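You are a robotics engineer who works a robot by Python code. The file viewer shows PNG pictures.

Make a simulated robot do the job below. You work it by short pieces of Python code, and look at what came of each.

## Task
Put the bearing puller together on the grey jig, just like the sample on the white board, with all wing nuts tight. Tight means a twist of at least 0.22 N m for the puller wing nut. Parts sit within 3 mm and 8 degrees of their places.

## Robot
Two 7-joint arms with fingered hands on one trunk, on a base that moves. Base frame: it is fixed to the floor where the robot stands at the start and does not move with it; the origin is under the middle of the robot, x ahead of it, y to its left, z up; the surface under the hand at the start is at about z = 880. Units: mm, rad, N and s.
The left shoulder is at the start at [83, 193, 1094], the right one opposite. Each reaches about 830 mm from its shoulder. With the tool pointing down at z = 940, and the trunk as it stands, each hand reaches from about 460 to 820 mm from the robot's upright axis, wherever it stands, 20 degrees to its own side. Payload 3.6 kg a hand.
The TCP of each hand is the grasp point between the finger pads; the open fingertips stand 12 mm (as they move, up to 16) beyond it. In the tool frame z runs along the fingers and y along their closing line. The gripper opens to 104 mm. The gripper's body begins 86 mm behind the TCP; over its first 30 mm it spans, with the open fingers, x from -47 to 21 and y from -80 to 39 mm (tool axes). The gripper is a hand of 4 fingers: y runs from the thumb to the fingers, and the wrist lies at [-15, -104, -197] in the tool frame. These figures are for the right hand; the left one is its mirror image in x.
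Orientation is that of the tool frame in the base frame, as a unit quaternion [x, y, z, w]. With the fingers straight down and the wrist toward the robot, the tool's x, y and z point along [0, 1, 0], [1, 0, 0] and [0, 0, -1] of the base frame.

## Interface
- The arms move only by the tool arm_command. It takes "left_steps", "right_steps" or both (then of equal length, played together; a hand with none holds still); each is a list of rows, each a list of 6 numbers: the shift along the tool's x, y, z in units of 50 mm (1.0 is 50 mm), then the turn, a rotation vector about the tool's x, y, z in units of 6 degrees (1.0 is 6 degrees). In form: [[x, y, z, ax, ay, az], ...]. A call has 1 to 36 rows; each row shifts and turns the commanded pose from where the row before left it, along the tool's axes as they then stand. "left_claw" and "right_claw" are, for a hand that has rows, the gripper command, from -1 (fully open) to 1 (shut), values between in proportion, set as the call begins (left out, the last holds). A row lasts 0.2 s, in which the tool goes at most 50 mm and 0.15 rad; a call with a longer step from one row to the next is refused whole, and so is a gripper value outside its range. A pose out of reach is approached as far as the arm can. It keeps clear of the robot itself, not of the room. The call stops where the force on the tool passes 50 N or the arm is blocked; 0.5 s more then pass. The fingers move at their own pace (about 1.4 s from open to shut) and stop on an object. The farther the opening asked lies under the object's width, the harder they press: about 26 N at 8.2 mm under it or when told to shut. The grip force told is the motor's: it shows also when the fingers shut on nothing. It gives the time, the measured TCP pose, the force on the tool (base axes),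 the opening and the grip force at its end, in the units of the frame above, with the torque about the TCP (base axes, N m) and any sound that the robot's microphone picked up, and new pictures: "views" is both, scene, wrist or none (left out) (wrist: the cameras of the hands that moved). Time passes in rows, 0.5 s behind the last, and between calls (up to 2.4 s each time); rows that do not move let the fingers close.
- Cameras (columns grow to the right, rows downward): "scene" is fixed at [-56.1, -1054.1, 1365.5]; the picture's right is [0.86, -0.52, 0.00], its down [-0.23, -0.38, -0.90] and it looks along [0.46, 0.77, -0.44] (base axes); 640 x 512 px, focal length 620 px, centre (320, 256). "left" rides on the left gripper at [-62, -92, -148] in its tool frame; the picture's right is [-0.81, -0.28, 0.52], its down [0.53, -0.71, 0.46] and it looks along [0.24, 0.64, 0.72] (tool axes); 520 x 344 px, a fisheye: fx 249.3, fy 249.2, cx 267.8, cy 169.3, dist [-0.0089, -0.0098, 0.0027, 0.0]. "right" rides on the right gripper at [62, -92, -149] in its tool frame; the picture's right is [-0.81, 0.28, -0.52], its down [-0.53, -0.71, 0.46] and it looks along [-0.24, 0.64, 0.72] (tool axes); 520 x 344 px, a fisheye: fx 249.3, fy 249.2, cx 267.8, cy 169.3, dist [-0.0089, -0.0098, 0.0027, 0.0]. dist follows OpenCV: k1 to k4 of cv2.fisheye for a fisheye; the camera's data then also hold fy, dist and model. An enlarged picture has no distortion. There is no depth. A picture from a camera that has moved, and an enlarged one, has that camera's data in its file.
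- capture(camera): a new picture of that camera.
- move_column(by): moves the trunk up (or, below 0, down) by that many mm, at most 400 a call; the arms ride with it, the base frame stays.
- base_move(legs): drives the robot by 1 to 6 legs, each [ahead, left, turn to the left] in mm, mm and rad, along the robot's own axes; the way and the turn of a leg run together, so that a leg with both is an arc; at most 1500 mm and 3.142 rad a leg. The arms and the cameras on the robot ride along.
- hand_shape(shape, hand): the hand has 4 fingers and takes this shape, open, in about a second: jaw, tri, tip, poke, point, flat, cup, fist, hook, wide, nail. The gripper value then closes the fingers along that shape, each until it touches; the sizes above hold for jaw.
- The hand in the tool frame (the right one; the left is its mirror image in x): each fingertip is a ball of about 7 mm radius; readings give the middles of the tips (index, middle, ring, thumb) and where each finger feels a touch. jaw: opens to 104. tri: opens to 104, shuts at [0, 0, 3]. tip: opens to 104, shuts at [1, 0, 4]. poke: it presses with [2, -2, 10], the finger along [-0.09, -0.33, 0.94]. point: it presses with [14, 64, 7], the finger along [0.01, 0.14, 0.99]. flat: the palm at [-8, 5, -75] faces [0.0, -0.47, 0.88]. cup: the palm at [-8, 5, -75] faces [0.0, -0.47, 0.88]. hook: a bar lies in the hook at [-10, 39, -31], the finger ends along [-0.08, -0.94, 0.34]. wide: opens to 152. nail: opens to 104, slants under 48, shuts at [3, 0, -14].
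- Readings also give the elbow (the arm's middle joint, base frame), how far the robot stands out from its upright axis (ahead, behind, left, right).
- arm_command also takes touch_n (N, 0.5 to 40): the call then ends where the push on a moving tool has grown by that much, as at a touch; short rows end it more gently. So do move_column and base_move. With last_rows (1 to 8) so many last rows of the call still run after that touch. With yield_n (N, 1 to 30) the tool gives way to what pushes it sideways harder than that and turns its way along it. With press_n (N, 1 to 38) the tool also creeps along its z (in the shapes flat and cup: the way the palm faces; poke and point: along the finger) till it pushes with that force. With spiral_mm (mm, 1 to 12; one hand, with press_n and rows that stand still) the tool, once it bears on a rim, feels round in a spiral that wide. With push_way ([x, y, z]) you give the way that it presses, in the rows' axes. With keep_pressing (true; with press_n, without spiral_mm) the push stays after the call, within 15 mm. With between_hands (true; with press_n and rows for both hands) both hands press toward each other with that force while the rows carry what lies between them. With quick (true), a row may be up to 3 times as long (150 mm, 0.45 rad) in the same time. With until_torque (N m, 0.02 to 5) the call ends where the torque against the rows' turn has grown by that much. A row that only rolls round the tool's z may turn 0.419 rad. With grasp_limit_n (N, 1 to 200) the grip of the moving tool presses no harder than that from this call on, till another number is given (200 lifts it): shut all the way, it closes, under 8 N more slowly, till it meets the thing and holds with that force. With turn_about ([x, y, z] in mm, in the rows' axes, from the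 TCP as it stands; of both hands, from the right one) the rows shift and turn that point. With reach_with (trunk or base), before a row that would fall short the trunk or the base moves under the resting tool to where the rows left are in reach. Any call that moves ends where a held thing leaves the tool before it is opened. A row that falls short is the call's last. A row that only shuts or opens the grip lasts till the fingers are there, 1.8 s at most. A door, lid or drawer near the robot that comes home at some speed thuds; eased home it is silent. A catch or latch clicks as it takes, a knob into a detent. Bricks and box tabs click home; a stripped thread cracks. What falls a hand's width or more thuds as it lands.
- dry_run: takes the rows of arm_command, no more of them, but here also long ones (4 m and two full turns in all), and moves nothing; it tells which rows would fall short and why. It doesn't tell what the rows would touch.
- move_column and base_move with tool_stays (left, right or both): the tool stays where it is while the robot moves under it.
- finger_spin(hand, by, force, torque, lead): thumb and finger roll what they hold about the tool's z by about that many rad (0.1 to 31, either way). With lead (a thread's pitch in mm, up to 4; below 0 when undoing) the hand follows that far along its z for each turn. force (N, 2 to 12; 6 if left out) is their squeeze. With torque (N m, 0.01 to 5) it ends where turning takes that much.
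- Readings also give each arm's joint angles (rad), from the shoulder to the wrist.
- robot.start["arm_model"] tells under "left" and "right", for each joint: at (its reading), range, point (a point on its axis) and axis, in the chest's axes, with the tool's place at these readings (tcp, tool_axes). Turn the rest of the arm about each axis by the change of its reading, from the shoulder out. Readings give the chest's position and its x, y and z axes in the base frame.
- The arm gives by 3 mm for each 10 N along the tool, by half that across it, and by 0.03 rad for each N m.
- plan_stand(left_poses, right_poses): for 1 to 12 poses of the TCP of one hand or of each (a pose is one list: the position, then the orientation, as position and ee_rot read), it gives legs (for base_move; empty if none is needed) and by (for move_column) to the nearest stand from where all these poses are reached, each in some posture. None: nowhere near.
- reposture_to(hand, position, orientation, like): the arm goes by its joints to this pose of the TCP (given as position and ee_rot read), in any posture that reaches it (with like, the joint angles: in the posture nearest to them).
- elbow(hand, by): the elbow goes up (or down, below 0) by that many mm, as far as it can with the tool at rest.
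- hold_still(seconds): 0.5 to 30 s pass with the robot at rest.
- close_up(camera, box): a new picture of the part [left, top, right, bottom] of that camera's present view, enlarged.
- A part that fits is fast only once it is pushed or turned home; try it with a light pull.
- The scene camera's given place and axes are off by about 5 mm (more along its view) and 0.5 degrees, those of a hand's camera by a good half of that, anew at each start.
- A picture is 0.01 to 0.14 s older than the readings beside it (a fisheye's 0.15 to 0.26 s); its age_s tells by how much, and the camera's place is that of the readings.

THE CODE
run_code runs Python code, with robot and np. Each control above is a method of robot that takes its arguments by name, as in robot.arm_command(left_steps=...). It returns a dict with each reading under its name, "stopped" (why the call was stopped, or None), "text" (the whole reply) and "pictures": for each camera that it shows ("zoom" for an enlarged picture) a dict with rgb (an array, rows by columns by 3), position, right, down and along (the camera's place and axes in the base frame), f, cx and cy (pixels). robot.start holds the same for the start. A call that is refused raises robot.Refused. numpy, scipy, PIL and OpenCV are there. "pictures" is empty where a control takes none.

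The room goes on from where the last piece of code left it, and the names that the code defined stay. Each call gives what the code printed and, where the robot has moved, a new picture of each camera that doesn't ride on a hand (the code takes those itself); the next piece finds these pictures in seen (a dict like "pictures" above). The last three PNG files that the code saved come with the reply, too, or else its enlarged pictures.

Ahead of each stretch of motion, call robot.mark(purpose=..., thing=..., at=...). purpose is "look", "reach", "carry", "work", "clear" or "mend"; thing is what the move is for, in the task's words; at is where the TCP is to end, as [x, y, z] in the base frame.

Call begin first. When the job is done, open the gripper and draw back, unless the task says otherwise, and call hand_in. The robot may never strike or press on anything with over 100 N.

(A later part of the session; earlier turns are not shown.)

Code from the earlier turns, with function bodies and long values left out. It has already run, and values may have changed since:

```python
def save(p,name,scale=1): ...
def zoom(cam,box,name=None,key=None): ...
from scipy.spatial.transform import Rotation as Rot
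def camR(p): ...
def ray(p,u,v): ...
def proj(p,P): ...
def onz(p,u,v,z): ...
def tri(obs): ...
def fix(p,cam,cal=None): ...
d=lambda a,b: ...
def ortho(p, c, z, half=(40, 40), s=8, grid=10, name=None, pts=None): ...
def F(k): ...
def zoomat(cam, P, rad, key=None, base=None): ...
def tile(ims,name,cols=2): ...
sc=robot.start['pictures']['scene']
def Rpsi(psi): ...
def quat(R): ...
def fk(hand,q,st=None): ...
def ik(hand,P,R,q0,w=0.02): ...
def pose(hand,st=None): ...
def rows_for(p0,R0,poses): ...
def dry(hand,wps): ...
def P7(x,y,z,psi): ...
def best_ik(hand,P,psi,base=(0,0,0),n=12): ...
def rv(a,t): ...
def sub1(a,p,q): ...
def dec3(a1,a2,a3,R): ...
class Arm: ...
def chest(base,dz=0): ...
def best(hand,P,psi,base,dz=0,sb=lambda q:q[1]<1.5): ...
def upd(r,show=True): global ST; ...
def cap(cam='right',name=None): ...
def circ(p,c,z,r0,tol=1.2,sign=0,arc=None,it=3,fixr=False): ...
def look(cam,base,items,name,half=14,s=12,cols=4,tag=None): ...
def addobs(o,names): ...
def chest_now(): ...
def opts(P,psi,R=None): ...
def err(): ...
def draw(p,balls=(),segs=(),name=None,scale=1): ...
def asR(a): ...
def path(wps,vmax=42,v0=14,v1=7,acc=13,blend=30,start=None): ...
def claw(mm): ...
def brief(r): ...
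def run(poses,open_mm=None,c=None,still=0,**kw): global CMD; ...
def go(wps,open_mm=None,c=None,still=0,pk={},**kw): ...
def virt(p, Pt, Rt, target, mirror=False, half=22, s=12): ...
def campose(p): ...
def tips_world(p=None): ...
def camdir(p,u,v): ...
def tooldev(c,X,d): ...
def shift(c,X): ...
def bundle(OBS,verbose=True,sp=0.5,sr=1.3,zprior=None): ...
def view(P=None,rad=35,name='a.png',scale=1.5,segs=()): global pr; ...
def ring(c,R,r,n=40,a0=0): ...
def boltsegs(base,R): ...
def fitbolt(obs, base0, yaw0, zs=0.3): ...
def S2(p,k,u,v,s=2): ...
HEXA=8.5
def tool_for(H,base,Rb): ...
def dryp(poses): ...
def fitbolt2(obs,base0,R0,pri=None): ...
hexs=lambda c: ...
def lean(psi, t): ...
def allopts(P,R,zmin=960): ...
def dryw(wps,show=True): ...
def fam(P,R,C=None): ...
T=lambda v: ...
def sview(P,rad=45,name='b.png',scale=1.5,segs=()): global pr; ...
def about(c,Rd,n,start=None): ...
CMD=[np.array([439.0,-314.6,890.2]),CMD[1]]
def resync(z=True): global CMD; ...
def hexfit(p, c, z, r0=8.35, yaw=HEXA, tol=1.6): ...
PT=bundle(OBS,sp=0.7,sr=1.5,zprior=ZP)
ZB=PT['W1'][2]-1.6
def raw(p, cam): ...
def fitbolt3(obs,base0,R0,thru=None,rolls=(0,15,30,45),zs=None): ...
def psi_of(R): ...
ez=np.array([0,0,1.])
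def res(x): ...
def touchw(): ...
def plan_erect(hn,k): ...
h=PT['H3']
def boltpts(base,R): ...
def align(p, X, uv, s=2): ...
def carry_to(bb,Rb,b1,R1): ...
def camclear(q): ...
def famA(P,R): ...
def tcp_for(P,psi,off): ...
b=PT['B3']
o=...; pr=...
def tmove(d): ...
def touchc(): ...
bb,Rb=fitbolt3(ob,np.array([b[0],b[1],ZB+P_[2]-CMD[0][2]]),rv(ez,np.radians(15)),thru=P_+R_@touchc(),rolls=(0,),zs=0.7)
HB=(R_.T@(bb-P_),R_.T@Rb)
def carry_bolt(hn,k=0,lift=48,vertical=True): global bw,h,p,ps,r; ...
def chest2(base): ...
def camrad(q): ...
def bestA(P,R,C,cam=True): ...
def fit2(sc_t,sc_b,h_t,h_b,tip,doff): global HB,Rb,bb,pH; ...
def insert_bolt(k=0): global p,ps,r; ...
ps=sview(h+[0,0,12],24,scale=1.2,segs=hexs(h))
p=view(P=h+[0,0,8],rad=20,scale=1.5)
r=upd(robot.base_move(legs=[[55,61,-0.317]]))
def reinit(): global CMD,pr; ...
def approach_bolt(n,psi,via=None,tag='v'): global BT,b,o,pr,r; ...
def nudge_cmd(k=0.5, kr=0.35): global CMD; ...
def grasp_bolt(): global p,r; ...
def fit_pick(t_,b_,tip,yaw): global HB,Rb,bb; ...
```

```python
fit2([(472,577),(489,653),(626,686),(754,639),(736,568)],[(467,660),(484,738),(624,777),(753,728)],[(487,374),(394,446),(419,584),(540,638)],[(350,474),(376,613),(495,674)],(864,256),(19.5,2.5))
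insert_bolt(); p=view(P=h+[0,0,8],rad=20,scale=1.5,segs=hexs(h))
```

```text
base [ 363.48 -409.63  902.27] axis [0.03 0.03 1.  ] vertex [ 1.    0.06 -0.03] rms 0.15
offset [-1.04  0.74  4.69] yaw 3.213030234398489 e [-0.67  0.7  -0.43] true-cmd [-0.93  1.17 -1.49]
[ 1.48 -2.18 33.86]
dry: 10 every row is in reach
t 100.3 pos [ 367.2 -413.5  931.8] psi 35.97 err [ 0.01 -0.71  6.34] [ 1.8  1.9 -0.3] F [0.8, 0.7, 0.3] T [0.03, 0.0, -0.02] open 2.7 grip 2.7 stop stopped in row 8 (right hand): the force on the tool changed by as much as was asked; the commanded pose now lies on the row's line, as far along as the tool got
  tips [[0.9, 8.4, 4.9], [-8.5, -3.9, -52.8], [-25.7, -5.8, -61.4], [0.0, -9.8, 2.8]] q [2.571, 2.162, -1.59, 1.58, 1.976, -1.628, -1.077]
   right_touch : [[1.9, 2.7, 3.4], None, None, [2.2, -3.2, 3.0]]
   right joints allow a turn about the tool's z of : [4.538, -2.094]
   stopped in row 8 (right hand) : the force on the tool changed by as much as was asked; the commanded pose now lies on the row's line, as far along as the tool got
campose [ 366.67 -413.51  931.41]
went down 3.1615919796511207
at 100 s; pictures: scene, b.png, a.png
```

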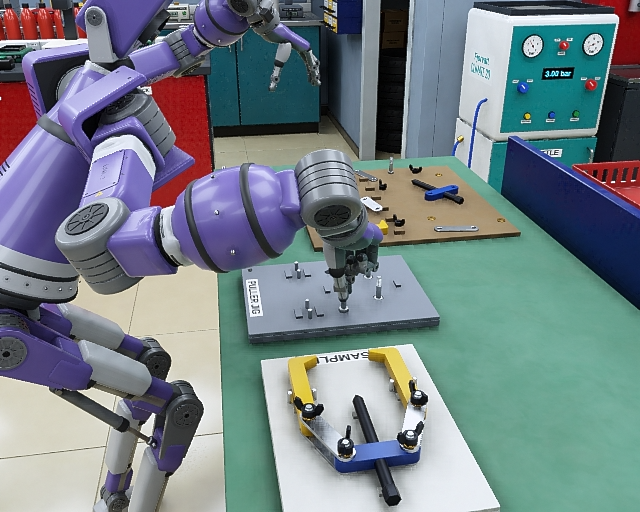

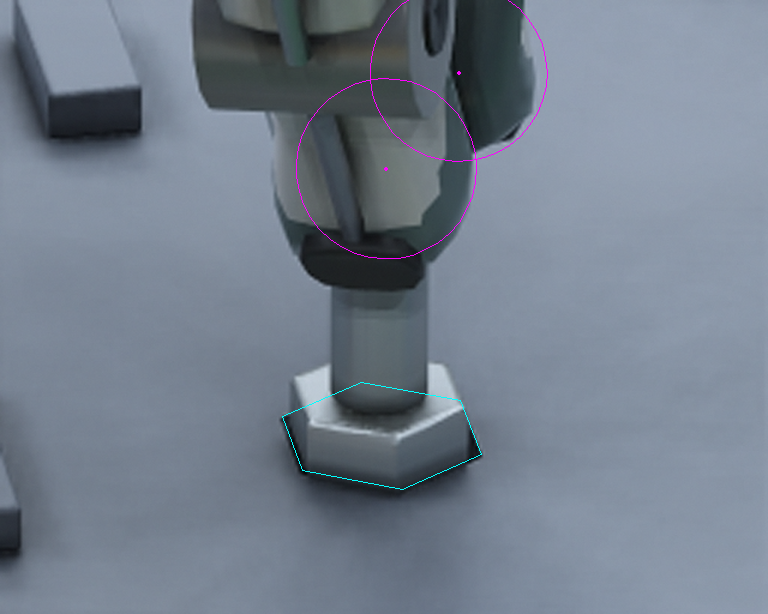

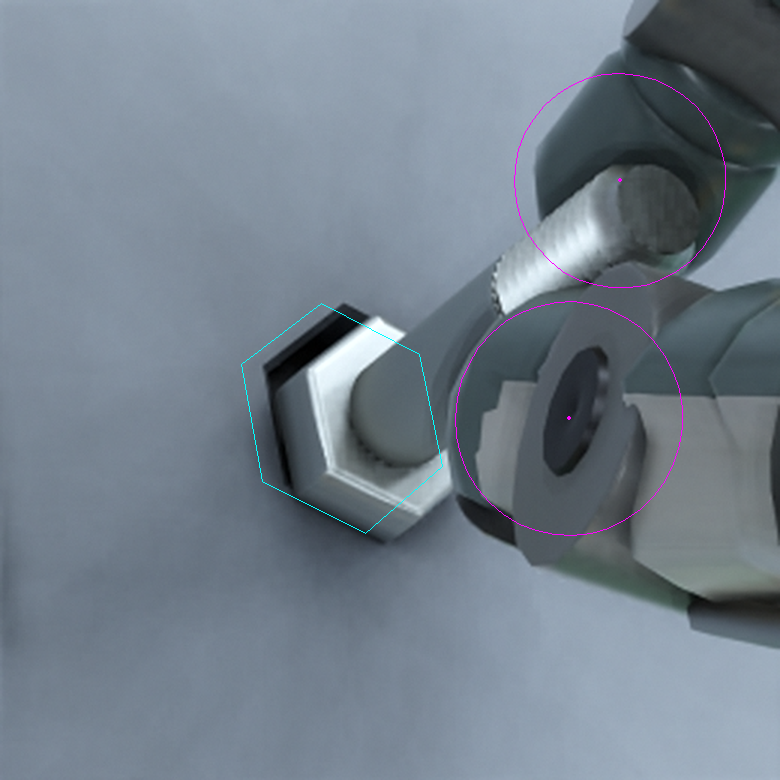

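```python
sca=lambda L,s:[(u*2/s,v*2/s) for u,v in L]
bw=(h+[0,0,0.],rv(ez,np.radians(HEXA)))
fit2(sca([(293,378),(309,425),(395,438),(467,406),(446,365)],1.2),sca([(291,423),(307,472),(393,486),(467,455)],1.2),sca([(380,316),(307,366),(327,473),(417,515)],1.5),sca([(274,389),(294,493),(385,543)],1.5),sca([(659,210)],1.5)[0],(30,0))
def retry(dd,dpsi=0):
    global r,ps,p
    c0=CMD[0].copy(); R1=rv(ez,np.radians(dpsi))@CMD[1]
    r=run([(c0+np.array([dd[0],dd[1],z]),R1) for z in (0.3,0,-2,-4,-6,-7.5,-9)],touch_n=2)
    if r['stopped']: resync()
    print('went down',c0[2]-CMD[0][2]); ps=sview(h+[0,0,12],24,scale=1.2,segs=hexs(h)); p=view(P=h+[0,0,8],rad=20,scale=1.5,segs=hexs(h))
dd=(h-bb)[:2]
if np.linalg.norm(dd)<3: retry(dd,HEXA-np.degrees(np.arctan2(Rb[1,0],Rb[0,0])))
```

```text
base [ 363.34 -411.7   897.7 ] axis [0.01 0.02 1.  ] vertex [ 0.99  0.13 -0.01] rms 0.21
offset [-1.17 -1.32  0.11] yaw 7.4819354225190065 e [-1.16  0.81 -0.72] true-cmd [-1.69  0.09 -1.11]
[ 1.49 -2.73 32.93]
t 102.2 pos [ 367.8 -411.8  924.4] psi 37.10 err [-0.56 -0.33  1.6 ] [ 0.6 -0.3  1.6] F [0.9, 0.0, 0.8] T [-0.01, -0.02, 0.01] open 3.7 grip 3.4 stop stopped in row 7 (right hand): the force on the tool changed by as much as was asked; the commanded pose now lies on the row's line, as far along as the tool got
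  tips [[0.8, 7.2, 4.0], [-8.5, -3.9, -52.8], [-25.7, -5.8, -61.4], [0.1, -11.4, 3.3]] q [2.571, 2.161, -1.611, 1.578, 1.981, -1.618, -1.098]
   right_touch : [[1.7, 1.8, 3.5], None, None, [1.8, -5.3, 3.3]]
   right joints allow a turn about the tool's z of : [4.538, -2.094]
   stopped in row 7 (right hand) : the force on the tool changed by as much as was asked; the commanded pose now lies on the row's line, as far along as the tool got
went down 7.399999999999977
campose [ 368.01 -411.74  925.97]
at 102 s; pictures: scene, b.png, a.png
```

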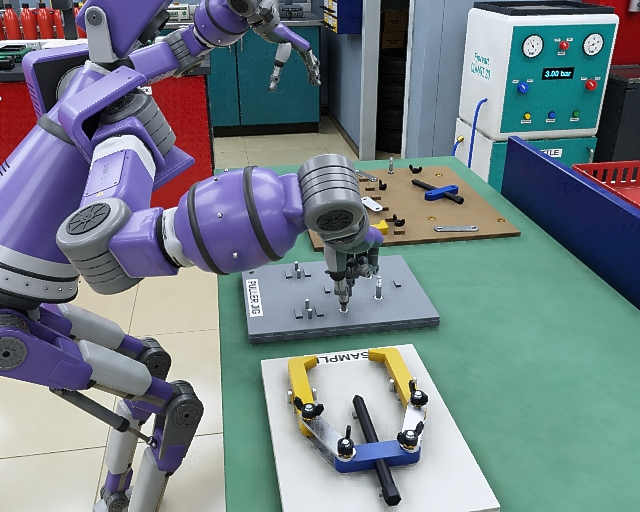

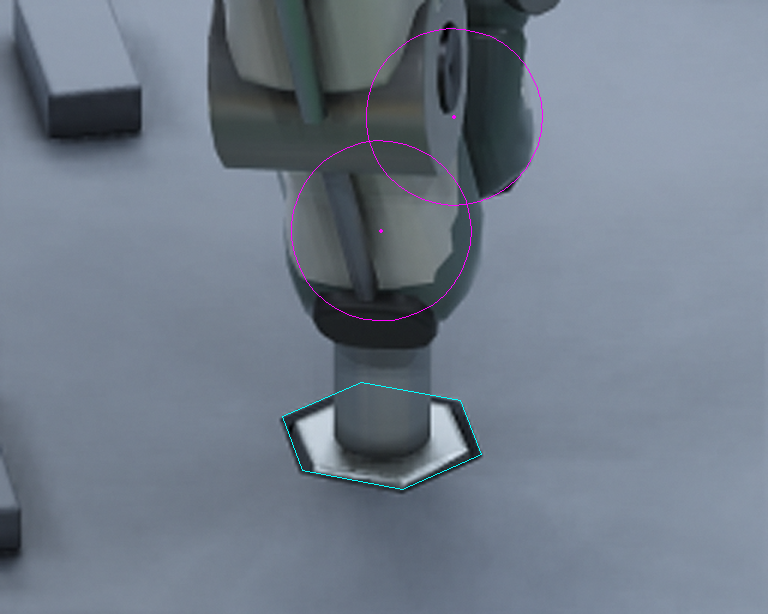

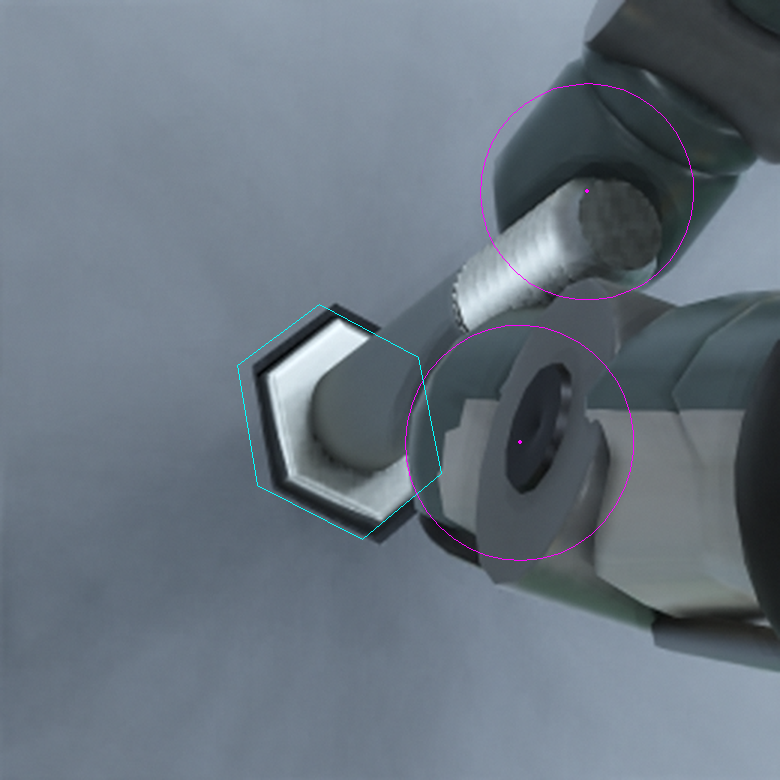

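```python
robot.mark(purpose='clear',thing='bolt',at=(CMD[0]+[0,0,45]).tolist())
r=run([],open_mm=26,still=1)
approach_bolt('B1',28,via=[(CMD[0]+[0,0,52],CMD[1])],tag='v7')
if np.abs(BT[:2]).max()<5: grasp_bolt()
```

```text
t 103.7 pos [ 367.8 -411.8  924.2] psi 37.10 err [-0.56 -0.33 -0.2 ] [ 0.6 -0.3  1.6] F [0.0, -0.5, -0.2] T [0.0, -0.01, -0.02] open 25.6 grip 0.1 stop None
  tips [[-0.6, 20.1, 4.0], [-7.4, -3.9, -47.6], [-24.9, -7.3, -54.8], [-0.5, -20.6, 3.3]] q [2.571, 2.161, -1.611, 1.578, 1.979, -1.618, -1.098]
   left_mean force : [0.1, -0.06, 0.0]
   right_mean force : [0.1, -0.17, 0.34]
   right joints allow a turn about the tool's z of : [4.538, -2.094]
dry: 20 every row is in reach
t 108.2 pos [796.4  57.5 949.4] psi 28.15 err [-1.11 -0.12  2.96] [ 2.4 -3.8  2.6] F [0.4, -0.1, 0.6] T [0.03, -0.02, -0.01] open 25.6 grip 0.1 stop None
  tips [[-0.6, 20.1, 4.0], [-7.4, -3.9, -47.6], [-24.9, -7.3, -54.8], [-0.5, -20.6, 3.3]] q [2.311, 0.579, -1.7, 1.286, 1.536, -0.948, 0.298]
   left_mean force : [-0.03, -0.16, 0.03]
   right_mean force : [-0.38, 0.02, 0.24]
   right joints allow a turn about the tool's z of : [1.745, -0.873]
B1 [795.23  57.26 931.44   2.96] d [-1.19 -0.7 ] 0.01
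bolt in tool [ 1.   -0.01 18.18] [795.69  56.36 949.62] [797.51  57.62 946.44]
t 109.5 pos [798.2  58.7 925.6] psi 28.15 err [0.8  0.86 2.01] [ 1.8 -2.9  1.6] F [0.0, -0.5, -0.4] T [-0.01, 0.0, 0.0] open 18.0 grip 0.1 stop None
  tips [[1.6, 14.7, 3.6], [-8.8, -4.0, -49.1], [-24.7, -6.9, -57.2], [-0.2, -16.9, 3.1]] q [2.269, 0.581, -1.707, 1.292, 1.503, -0.911, 0.314]
   right joints allow a turn about the tool's z of : [1.745, -0.873]
t 110.7 pos [798.1  58.6 925.6] psi 28.15 err [0.7  0.76 2.01] [ 1.8 -2.9  1.6] F [-0.4, 0.3, 0.0] T [-0.03, 0.05, -0.02] open 2.9 grip 2.7 stop None
  tips [[2.0, 7.0, 5.3], [-9.0, -4.3, -50.7], [-25.0, -6.8, -59.5], [0.3, -10.8, 2.7]] q [2.269, 0.581, -1.707, 1.292, 1.503, -0.911, 0.314]
   left_mean force : [-0.19, 0.22, 0.15]
   right_mean force : [-0.13, -0.12, 0.29]
   right_touch : [[2.0, 3.4, 4.4], None, None, [1.1, -5.7, 2.9]]
   right joints allow a turn about the tool's z of : [1.745, -0.873]
at 111 s; pictures: scene, b.png, a.png
```

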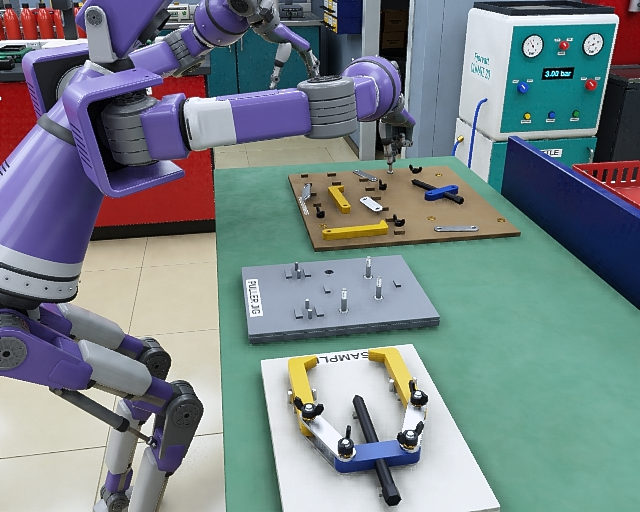

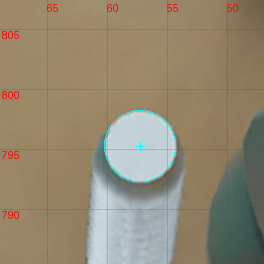

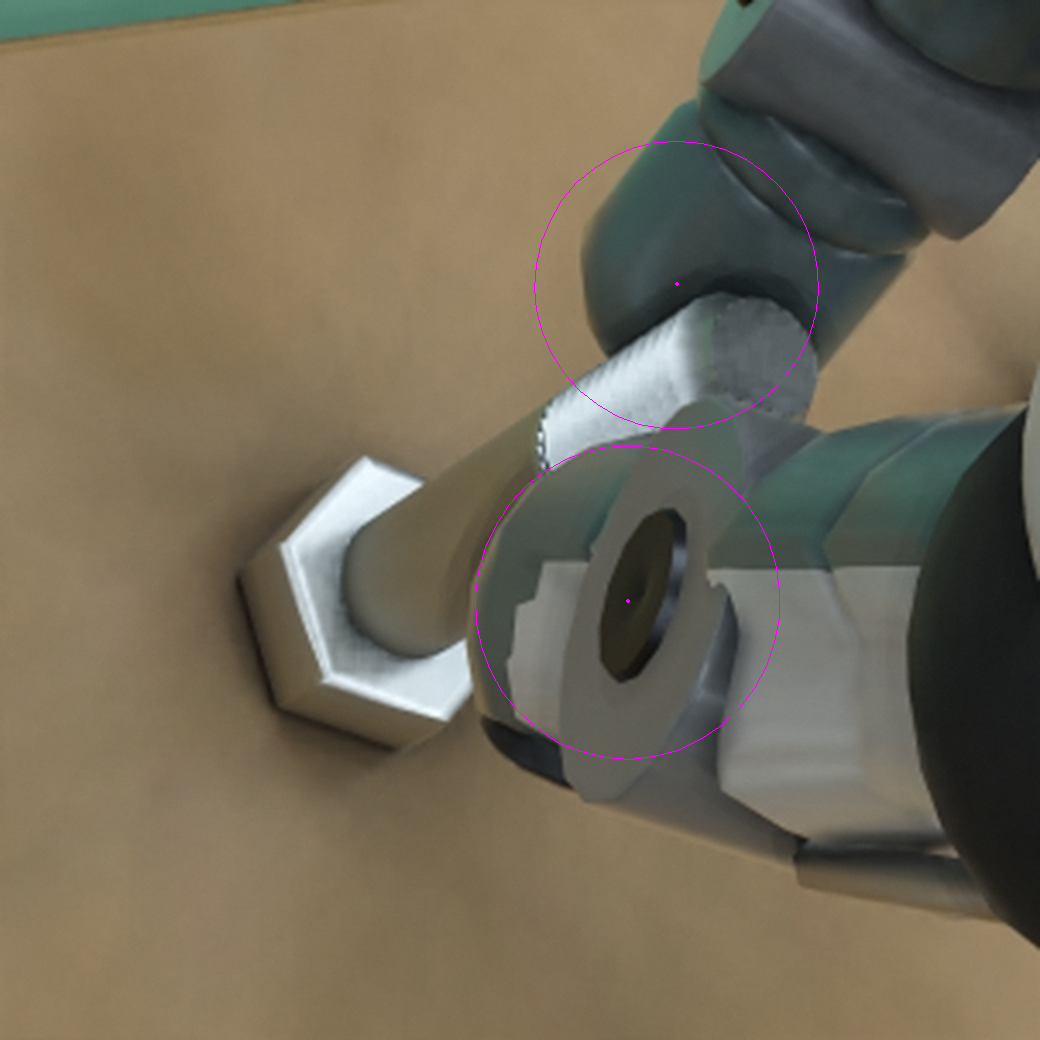

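```python
nudge_cmd(0.8,0.4)
fit_pick([(365,456),(281,544),(323,682),(447,721)],[(239,574),(278,706),(400,751)],(763,357),8)
carry_bolt('H1',lift=52)
```

```text
base [794.96  57.44 891.28] axis [0.02 0.01 1.  ] vertex [ 0.99  0.14 -0.02] rms 0.07
[ 1.16 -2.2  34.49] 8.333117089135206
psi 28.30483518114766 [ 0.    0.03 -1.  ]
dry: 19 every row is in reach
t 114.9 pos [ 409.5 -299.9  937.8] psi 28.41 err [-0.41 -0.77  0.66] [-4.6 -2.4  1.7] F [0.4, -0.6, -0.1] T [-0.02, 0.01, -0.03] open 2.9 grip 2.8 stop None
  tips [[2.0, 7.0, 5.3], [-8.6, -3.6, -52.3], [-25.1, -7.8, -60.3], [0.3, -10.8, 2.7]] q [2.587, 2.232, -1.632, 2.107, 1.845, -1.388, -0.555]
   left_mean force : [0.11, 0.05, 0.02]
   right_mean force : [0.35, -0.07, -0.42]
   right_touch : [[1.9, 2.9, 3.6], None, None, [0.9, -5.3, 2.4]]
   right joints allow a turn about the tool's z of : [1.047, -1.571]
campose [ 409.31 -299.52  937.67]
at 115 s; pictures: scene, b.png, a.png
```

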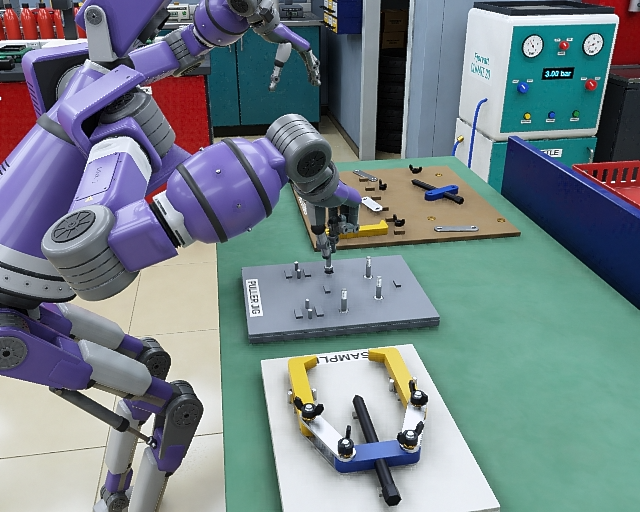

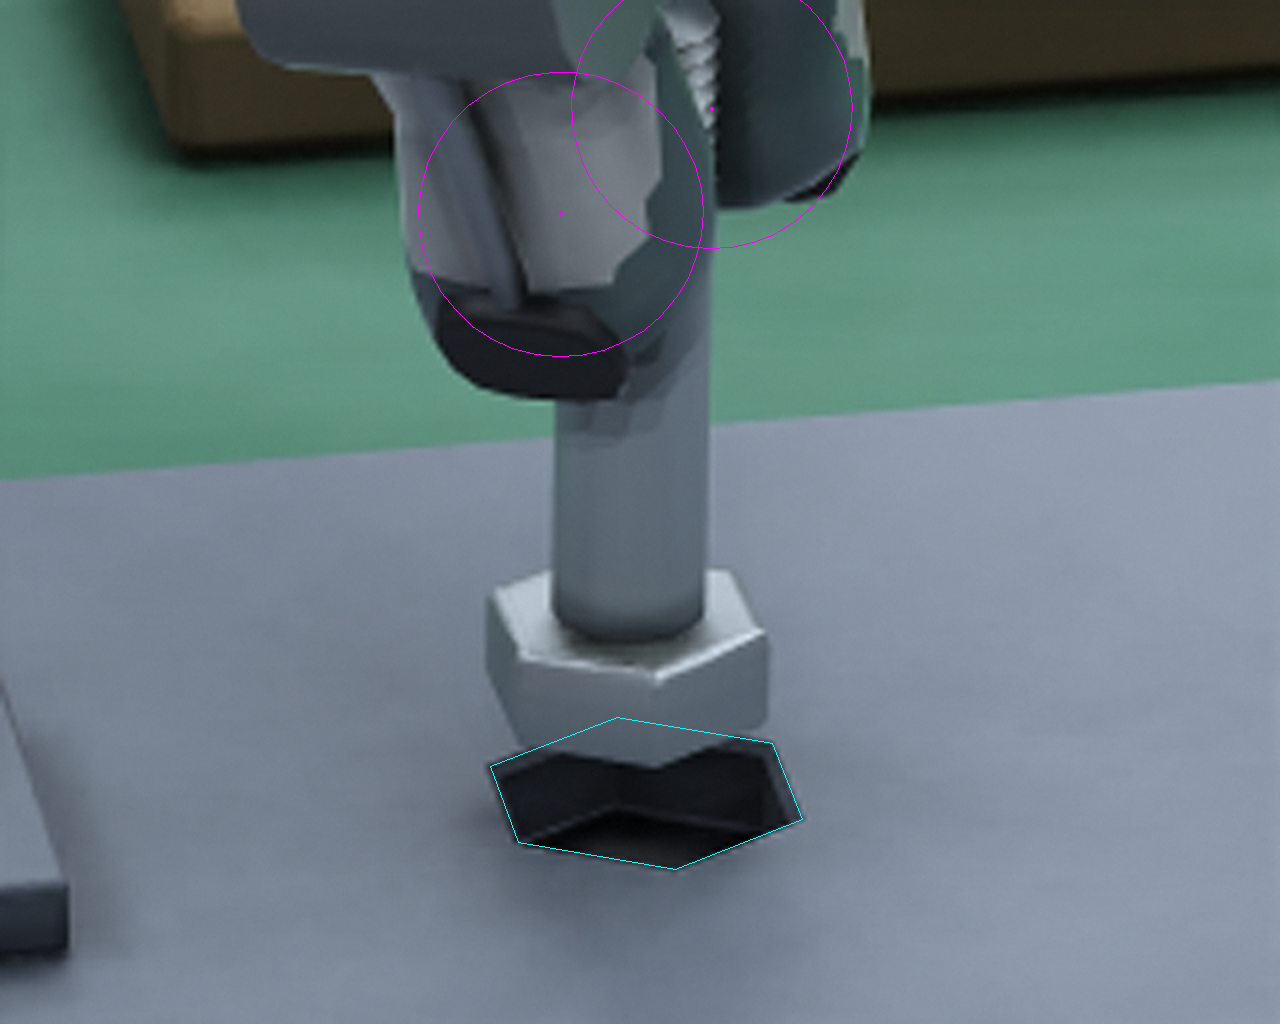

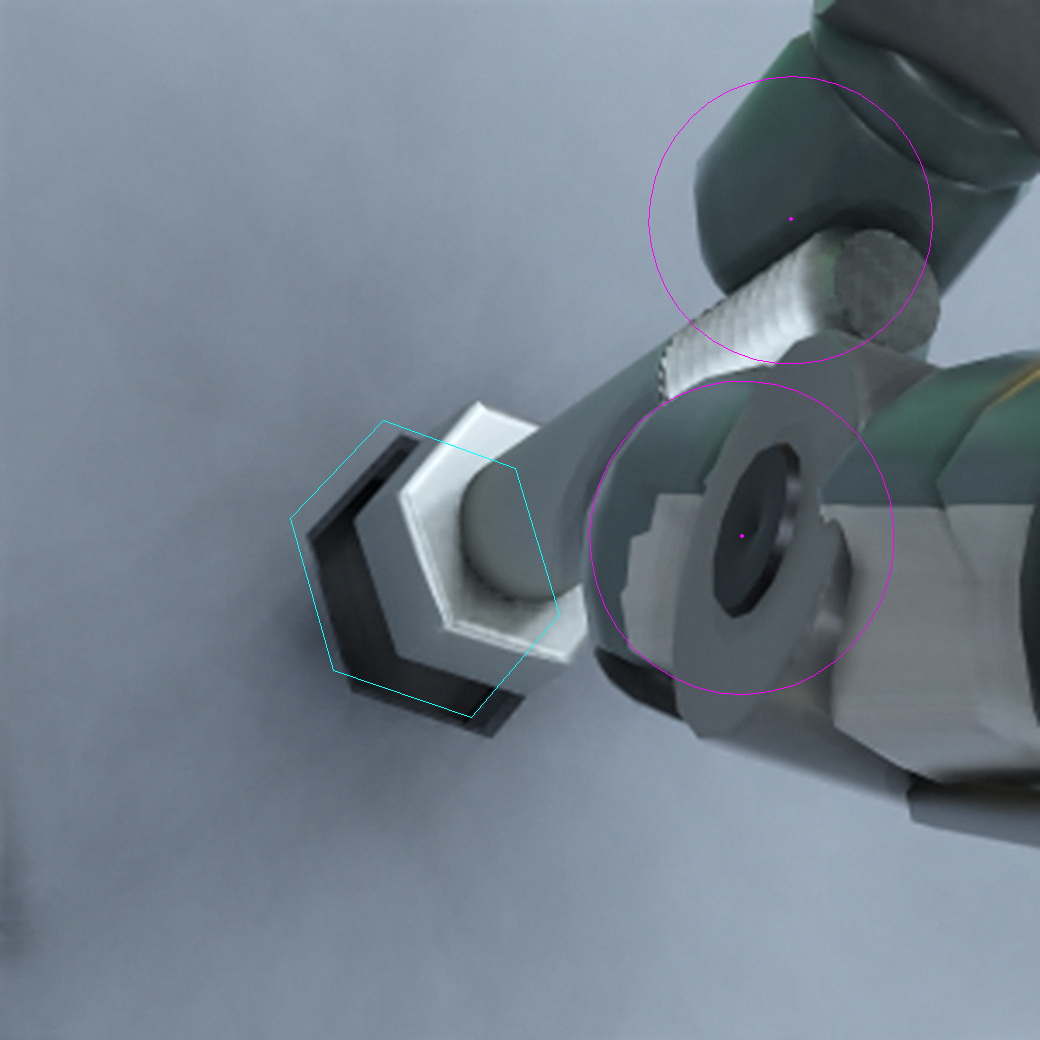

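```python
fit2([(491,592),(521,657),(657,679),(767,632),(727,570)],[(486,666),(517,741),(655,767),(766,721)],[(478,401),(399,493),(446,628),(570,662)],[(355,521),(398,655),(522,696)],(887,290),(18,19))
dd=(h-bb)+[0.5,0.6,0]; c0=CMD[0].copy(); R1=rv(ez,np.radians(HEXA)-np.arctan2(Rb[1,0],Rb[0,0]))@CMD[1]
r=run([(c0+dd+[0,0,z],R1) for z in (3,1.5,-0.5,-2.5,-4.5,-6.5,-8)],touch_n=2)
if r['stopped']: resync()
print('base at',CMD[0][2]-c0[2]-dd[2]); ps=sview(h+[0,0,12],24,scale=2,segs=hexs(h)); p=view(P=h+[0,0,8],rad=20,scale=2,segs=hexs(h))
```

```text
base [ 407.31 -298.23  902.87] axis [0.02 0.01 1.  ] vertex [ 0.98  0.19 -0.02] rms 0.17
offset [-0.99  0.37  5.27] yaw 10.77839850300428 e [-0.14  1.4  -0.17] true-cmd [-0.73  1.01  0.36]
[ 0.91 -2.63 34.56]
t 117.0 pos [ 411.4 -298.7  927.8] psi 26.25 err [0.01 0.2  3.93] [-3.1 -0.4  3.7] F [1.0, -0.6, 0.0] T [-0.01, 0.0, 0.0] open 3.3 grip 3.2 stop stopped in row 7 (right hand): the force on the tool changed by as much as was asked; the commanded pose now lies on the row's line, as far along as the tool got
  tips [[1.9, 7.4, 4.0], [-9.4, -2.4, -52.8], [-25.5, -6.4, -61.4], [2.1, -11.5, 3.5]] q [2.597, 2.253, -1.665, 2.126, 1.805, -1.358, -0.527]
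   right_touch : [[2.1, 1.5, 3.2], None, None, [0.8, -4.6, 2.8]]
   right joints allow a turn about the tool's z of : [1.047, -1.745]
   stopped in row 7 (right hand) : the force on the tool changed by as much as was asked; the commanded pose now lies on the row's line, as far along as the tool got
base at -4.070345036237086
campose [ 410.66 -298.93  926.86]
at 117 s; pictures: scene, b.png, a.png
```

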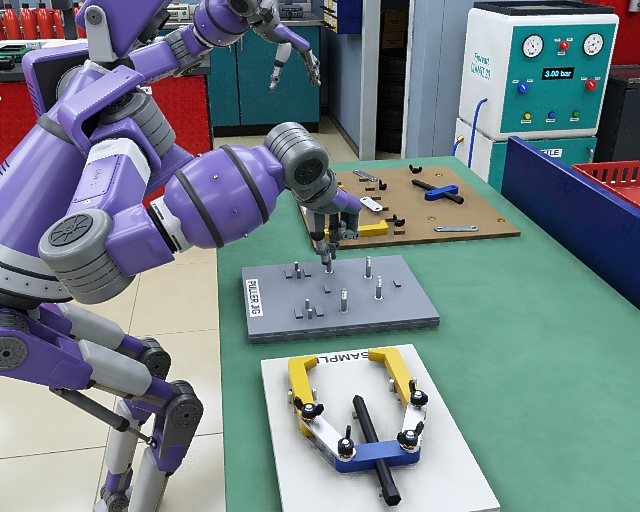

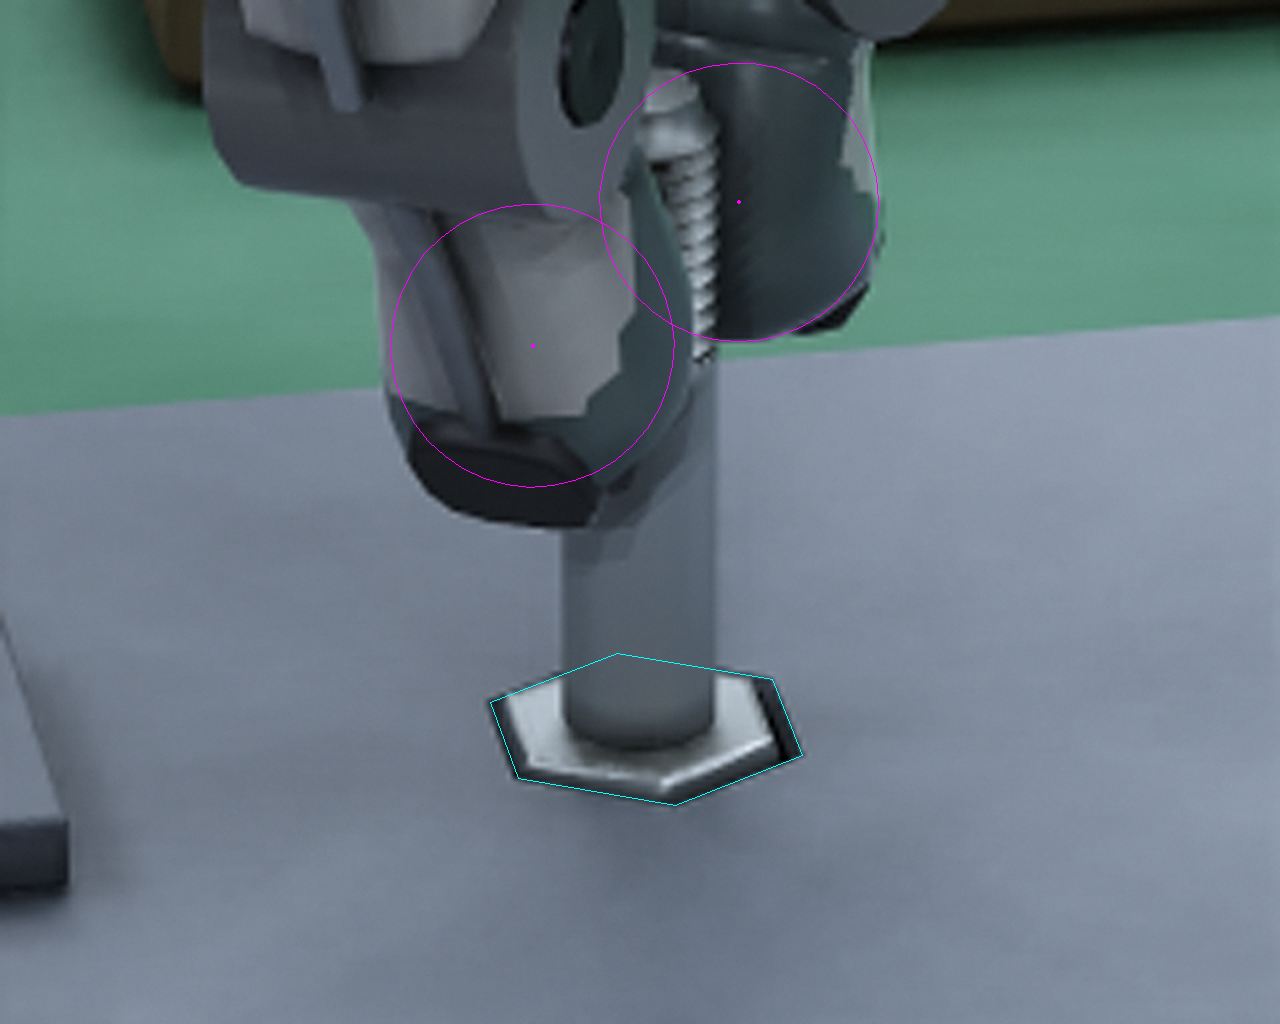

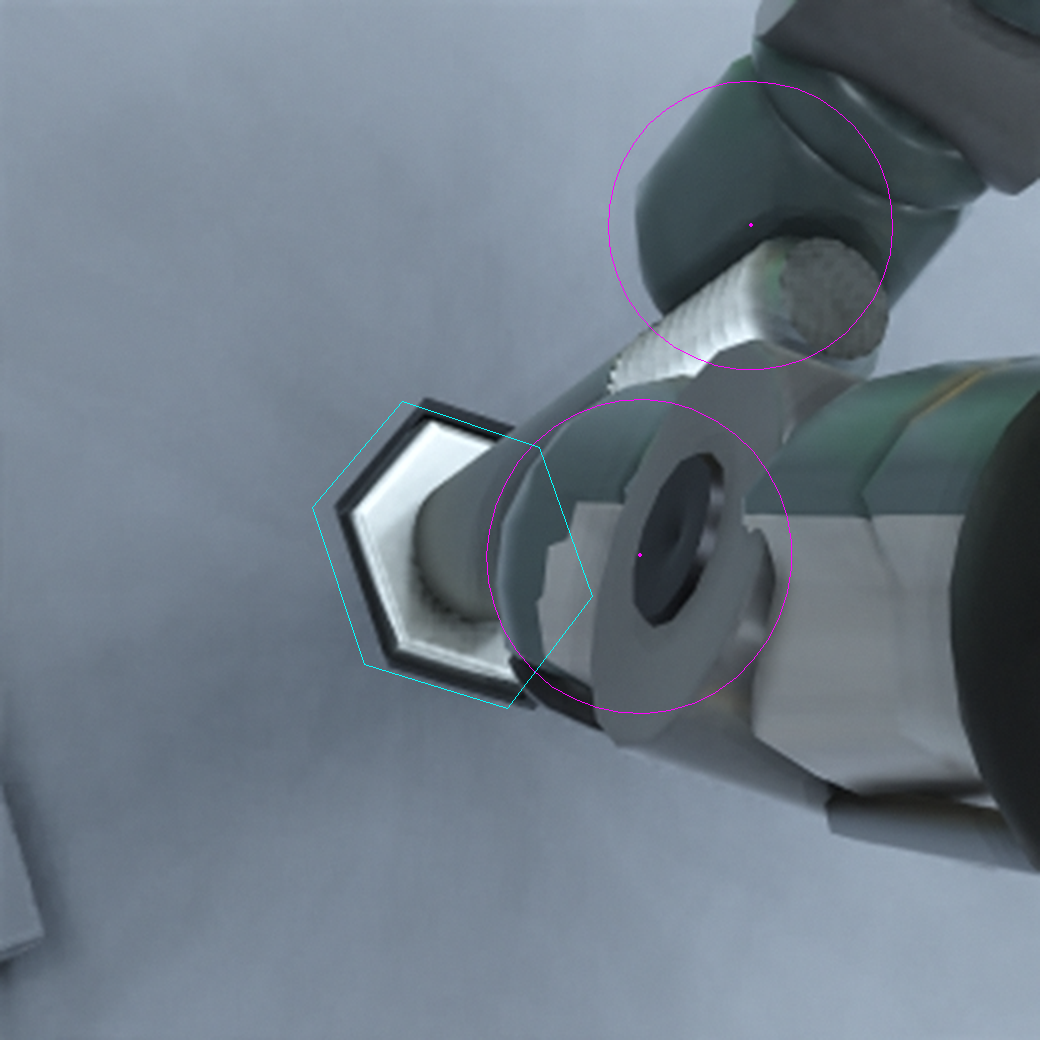

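```python
robot.mark(purpose='clear',thing='bolt',at=(CMD[0]+[0,0,35]).tolist())
r=run([],open_mm=26,still=1)
r=go([(CMD[0]+[0,0,32],CMD[1])])
robot.mark(purpose='reach',thing='link',at=[732.5,80,884])
r=upd(robot.hand_shape(shape='nail',hand='right'),False)
lc=(PT['LDa']+PT['LDb'])/2; v=PT['LDa']-PT['LDb']; psi=np.degrees(np.arctan2(v[1],v[0]))-90
Ph=tcp_for(lc,psi,(-9,-1,0)); Ph[2]=897
pp=path([((Ph[0],Ph[1],950),psi),(Ph,psi)],vmax=44,blend=40)
if dryp(pp):
    r=run(pp,open_mm=32,still=2)
    p=view(P=lc,rad=52,scale=2)
    ps=sview(PT['H3']*0.5+PT['H1']*0.5+[0,0,15],90,scale=1.5)
```

```text
t 118.8 pos [ 411.5 -298.7  928. ] psi 26.25 err [0.11 0.2  0.2 ] [-3.1 -0.4  3.7] F [0.4, 0.5, 0.0] T [0.0, 0.0, 0.0] open 23.1 grip 0.1 stop None
  tips [[0.7, 20.1, 4.9], [-7.8, -2.7, -47.7], [-25.1, -5.9, -55.3], [-0.6, -21.2, 3.1]] q [2.597, 2.253, -1.665, 2.126, 1.805, -1.358, -0.527]
   left_mean force : [-0.04, 0.17, 0.0]
   right_mean force : [-0.01, 0.01, 0.2]
   right joints allow a turn about the tool's z of : [1.047, -1.745]
t 119.8 pos [ 410.2 -300.3  960.2] psi 26.25 err [-1.19 -1.4   0.4 ] [-3.1 -0.4  3.7] F [-0.3, 0.2, 0.8] T [-0.01, 0.01, 0.02] open 23.1 grip 0.0 stop None
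  tips [[0.7, 20.1, 4.9], [-8.1, -3.3, -46.3], [-25.1, -5.9, -55.3], [-0.6, -21.2, 3.1]] q [2.58, 2.21, -1.557, 2.11, 1.855, -1.421, -0.482]
   right joints allow a turn about the tool's z of : [1.047, -1.571]
dry: 16 every row is in reach
t 124.3 pos [733.3  80.3 897.3] psi 1.30 err [-0.23  0.22  0.3 ] [-4.3  1.4 -2.3] F [-0.8, -0.7, -0.8] T [0.04, 0.0, 0.01] open 32.0 grip 0.0 stop None
  tips [[2.5, 23.5, -12.9], [-7.9, -3.4, -48.5], [-25.1, -5.9, -55.3], [2.4, -24.3, -14.7]] q [2.295, 0.592, -1.791, 1.693, 1.061, -1.171, 1.264]
   left_mean force : [-0.21, 0.31, 0.52]
   right_mean force : [0.54, -0.14, -0.32]
   right joints allow a turn about the tool's z of : [1.92, -2.094]
campose [732.45  80.16 895.97]
at 124 s; pictures: scene, a.png, b.png
```

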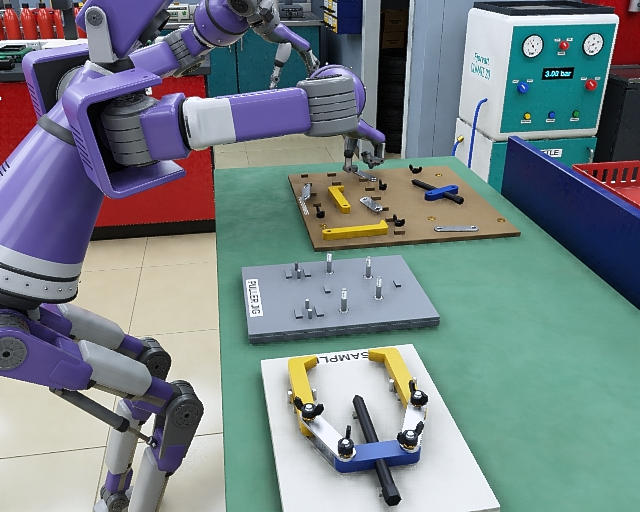

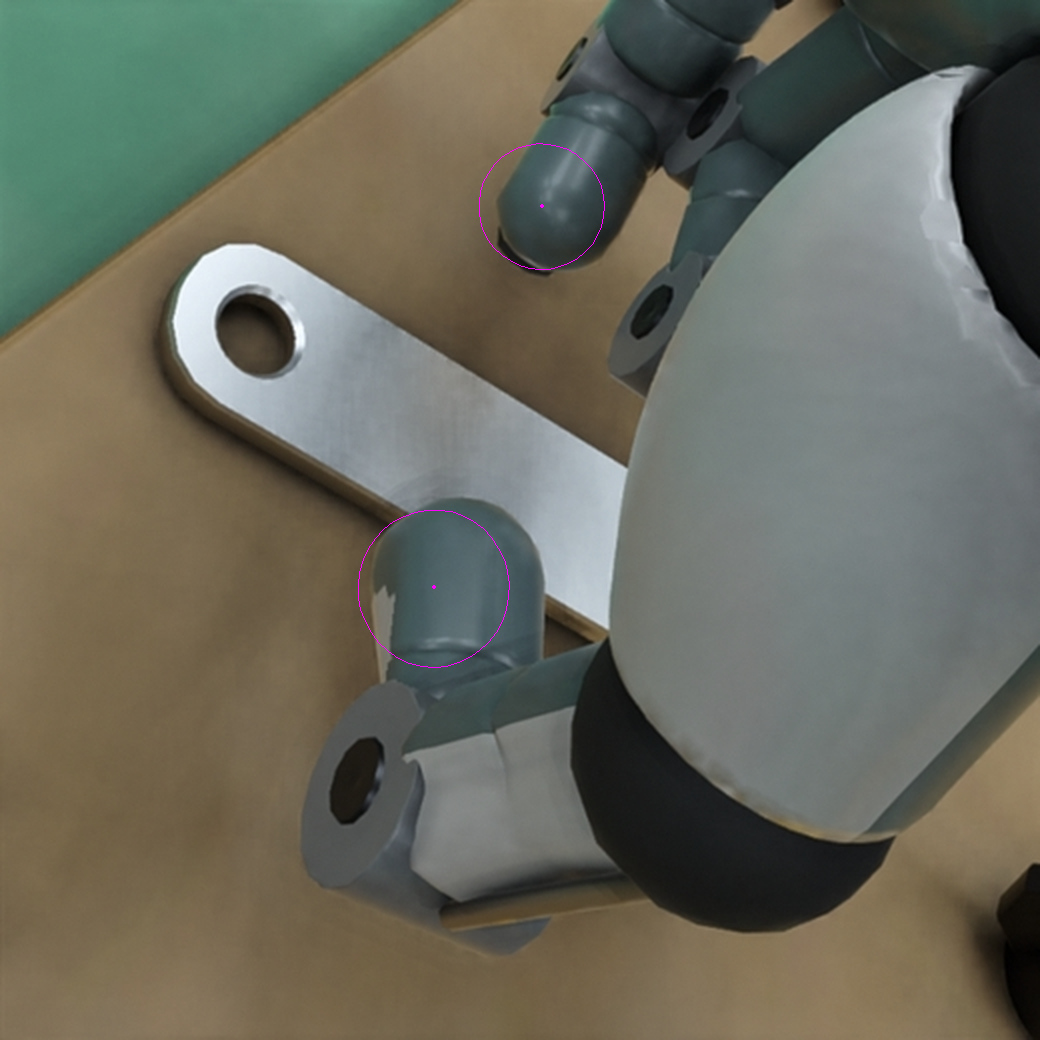

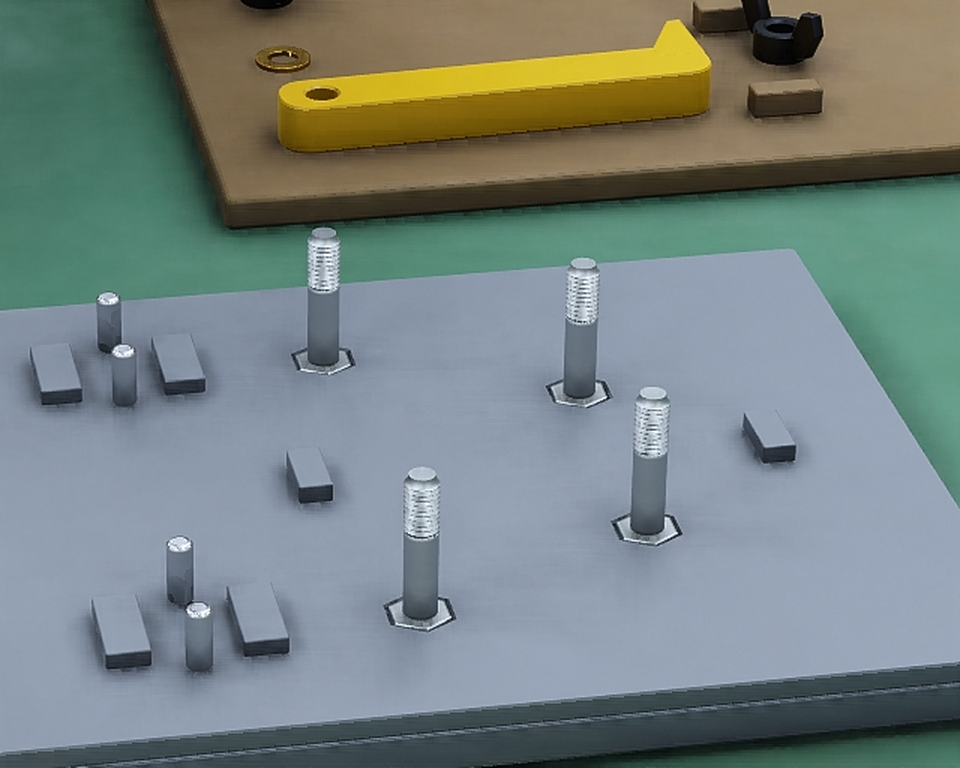

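```python
ZL=ZB+4
ortho(p,lc+[0,15,0],ZL,(18,32),14,5,'a.png',pts=[list(PT['LDa'])+[4.6]])
TIP={}
ims=[]
for n in ['H1','H2','H3','H4']:
    q=PT[n]+[0,0,35]; pz=zoomat('scene',q,14,base=sc,key='t'+n); c,e=circ(pz,q,q[2],3,tol=1.2,fixr=True); print(n,c,c[:2]-q[:2],e); ims.append(ortho(pz,q,q[2],(10,10),14,5,pts=[c]))
tile(ims,'b.png',4)
```

```text
H1 [ 407.9  -299.12  932.6     3.  ] [-0.39 -0.53] 0.05123047940145753
H2 [ 452.01 -345.34  932.59    3.  ] [-0.39 -0.37] 0.02906453979670509
H3 [ 428.05 -406.89  932.57    3.  ] [-0.27 -0.5 ] 0.057744667598297106
H4 [ 364.15 -410.96  932.59    3.  ] [-0.36 -0.58] 0.050926036579974854
at 124 s; pictures: a.png, b.png
```

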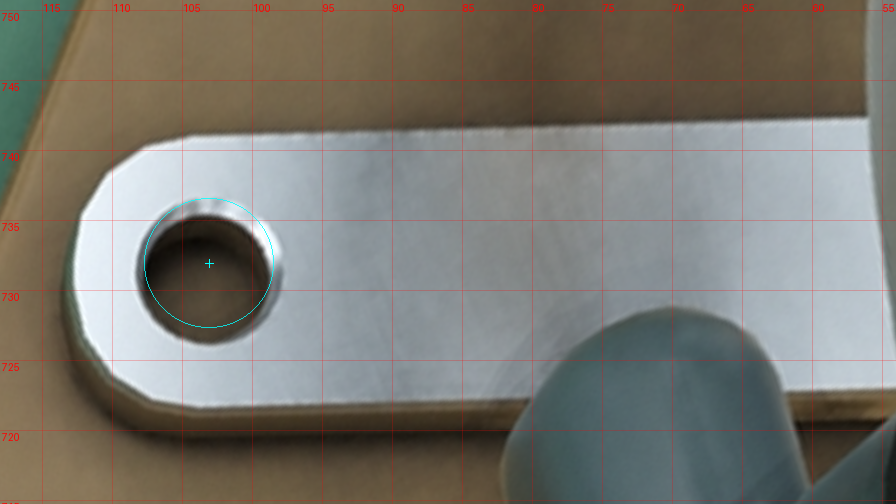

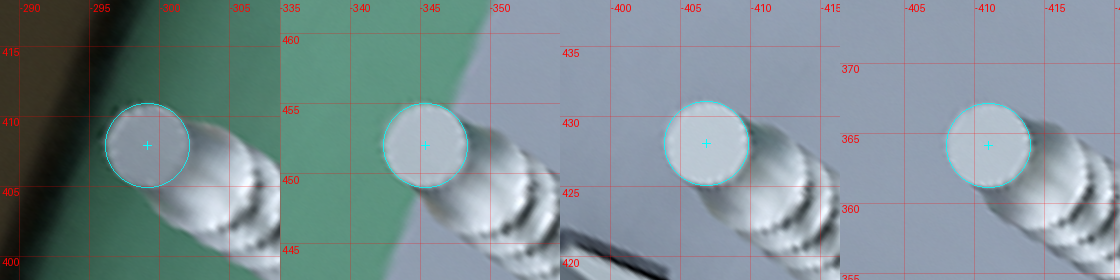

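```python
def nail_pick(zt,force,dxy=(0,0),lift=(4,10)):
    global r
    c0=tmove((dxy[0],dxy[1],0))
    zs=[z for z in (c0[2]-5,zt+4,zt+2,zt+0.5,zt-1,zt-2.5,zt-4) if z<c0[2]-1]
    zs=sorted(set(zs),reverse=True)
    r=run([(np.array([c0[0],c0[1],z]),CMD[1]) for z in zs],touch_n=2)
    if r['stopped']: resync()
    r=run([],c=1,still=1,grasp_limit_n=force,press_n=3); resync()
    if lift: r=run([(CMD[0]+[0,0,z],CMD[1]) for z in lift],still=1)
nudge_cmd()
nail_pick(ZB-7.2,8,(0,0.5))
p=view(P=lc+[0,10,8],rad=45,scale=2)
ps=sview(lc+[0,0,10],50,scale=2)
```

```text
t 126.2 pos [733.1  80.9 883.4] psi 1.30 err [-0.6   0.73  3.74] [-2.5 -1.8 -2. ] F [-0.8, 0.4, 1.8] T [0.0, 0.01, 0.0] open 32.2 grip 0.1 stop stopped in row 7 (right hand): the force on the tool changed by as much as was asked; the commanded pose now lies on the row's line, as far along as the tool got
  tips [[2.5, 23.5, -12.9], [-7.9, -3.4, -48.5], [-25.1, -5.9, -55.3], [2.4, -24.3, -14.7]] q [2.269, 0.588, -1.796, 1.686, 1.033, -1.155, 1.274]
   right_touch : [[6.4, 18.7, -7.6], None, None, None]
   right joints allow a turn about the tool's z of : [1.92, -2.094]
   stopped in row 7 (right hand) : the force on the tool changed by as much as was asked; the commanded pose now lies on the row's line, as far along as the tool got
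t 127.7 pos [732.   80.1 883.2] psi 1.30 err [-1.7  -0.07 -0.2 ] [-2.5 -1.8 -2. ] F [-0.9, 0.9, 2.4] T [0.06, 0.0, 0.02] open 15.1 grip 7.6 stop None
  tips [[2.9, 14.3, -13.3], [-7.4, -4.4, -50.9], [-24.8, -7.5, -58.7], [3.1, -16.7, -15.4]] q [2.269, 0.59, -1.794, 1.691, 1.033, -1.157, 1.276]
   right_touch : [[-0.2, 8.9, -9.5], None, None, [0.2, -10.8, -8.7]]
   right joints allow a turn about the tool's z of : [1.92, -2.094]
t 128.5 pos [734.   80.5 891.9] psi 1.30 err [ 0.3   0.33 -1.3 ] [-2.6  1.  -2. ] F [0.5, -0.1, -0.8] T [0.01, 0.03, 0.03] open 13.1 grip 8.1 stop None
  tips [[2.9, 13.3, -12.9], [-8.3, -2.9, -57.8], [-25.5, -4.7, -65.4], [2.7, -17.6, -13.7]] q [2.281, 0.592, -1.784, 1.693, 1.051, -1.171, 1.264]
   right_touch : [[-0.4, 9.2, -7.6], None, None, [-0.2, -10.3, -8.5]]
   right joints allow a turn about the tool's z of : [1.92, -2.094]
campose [733.11  79.35 891.44]
at 129 s; pictures: scene, a.png, b.png
```

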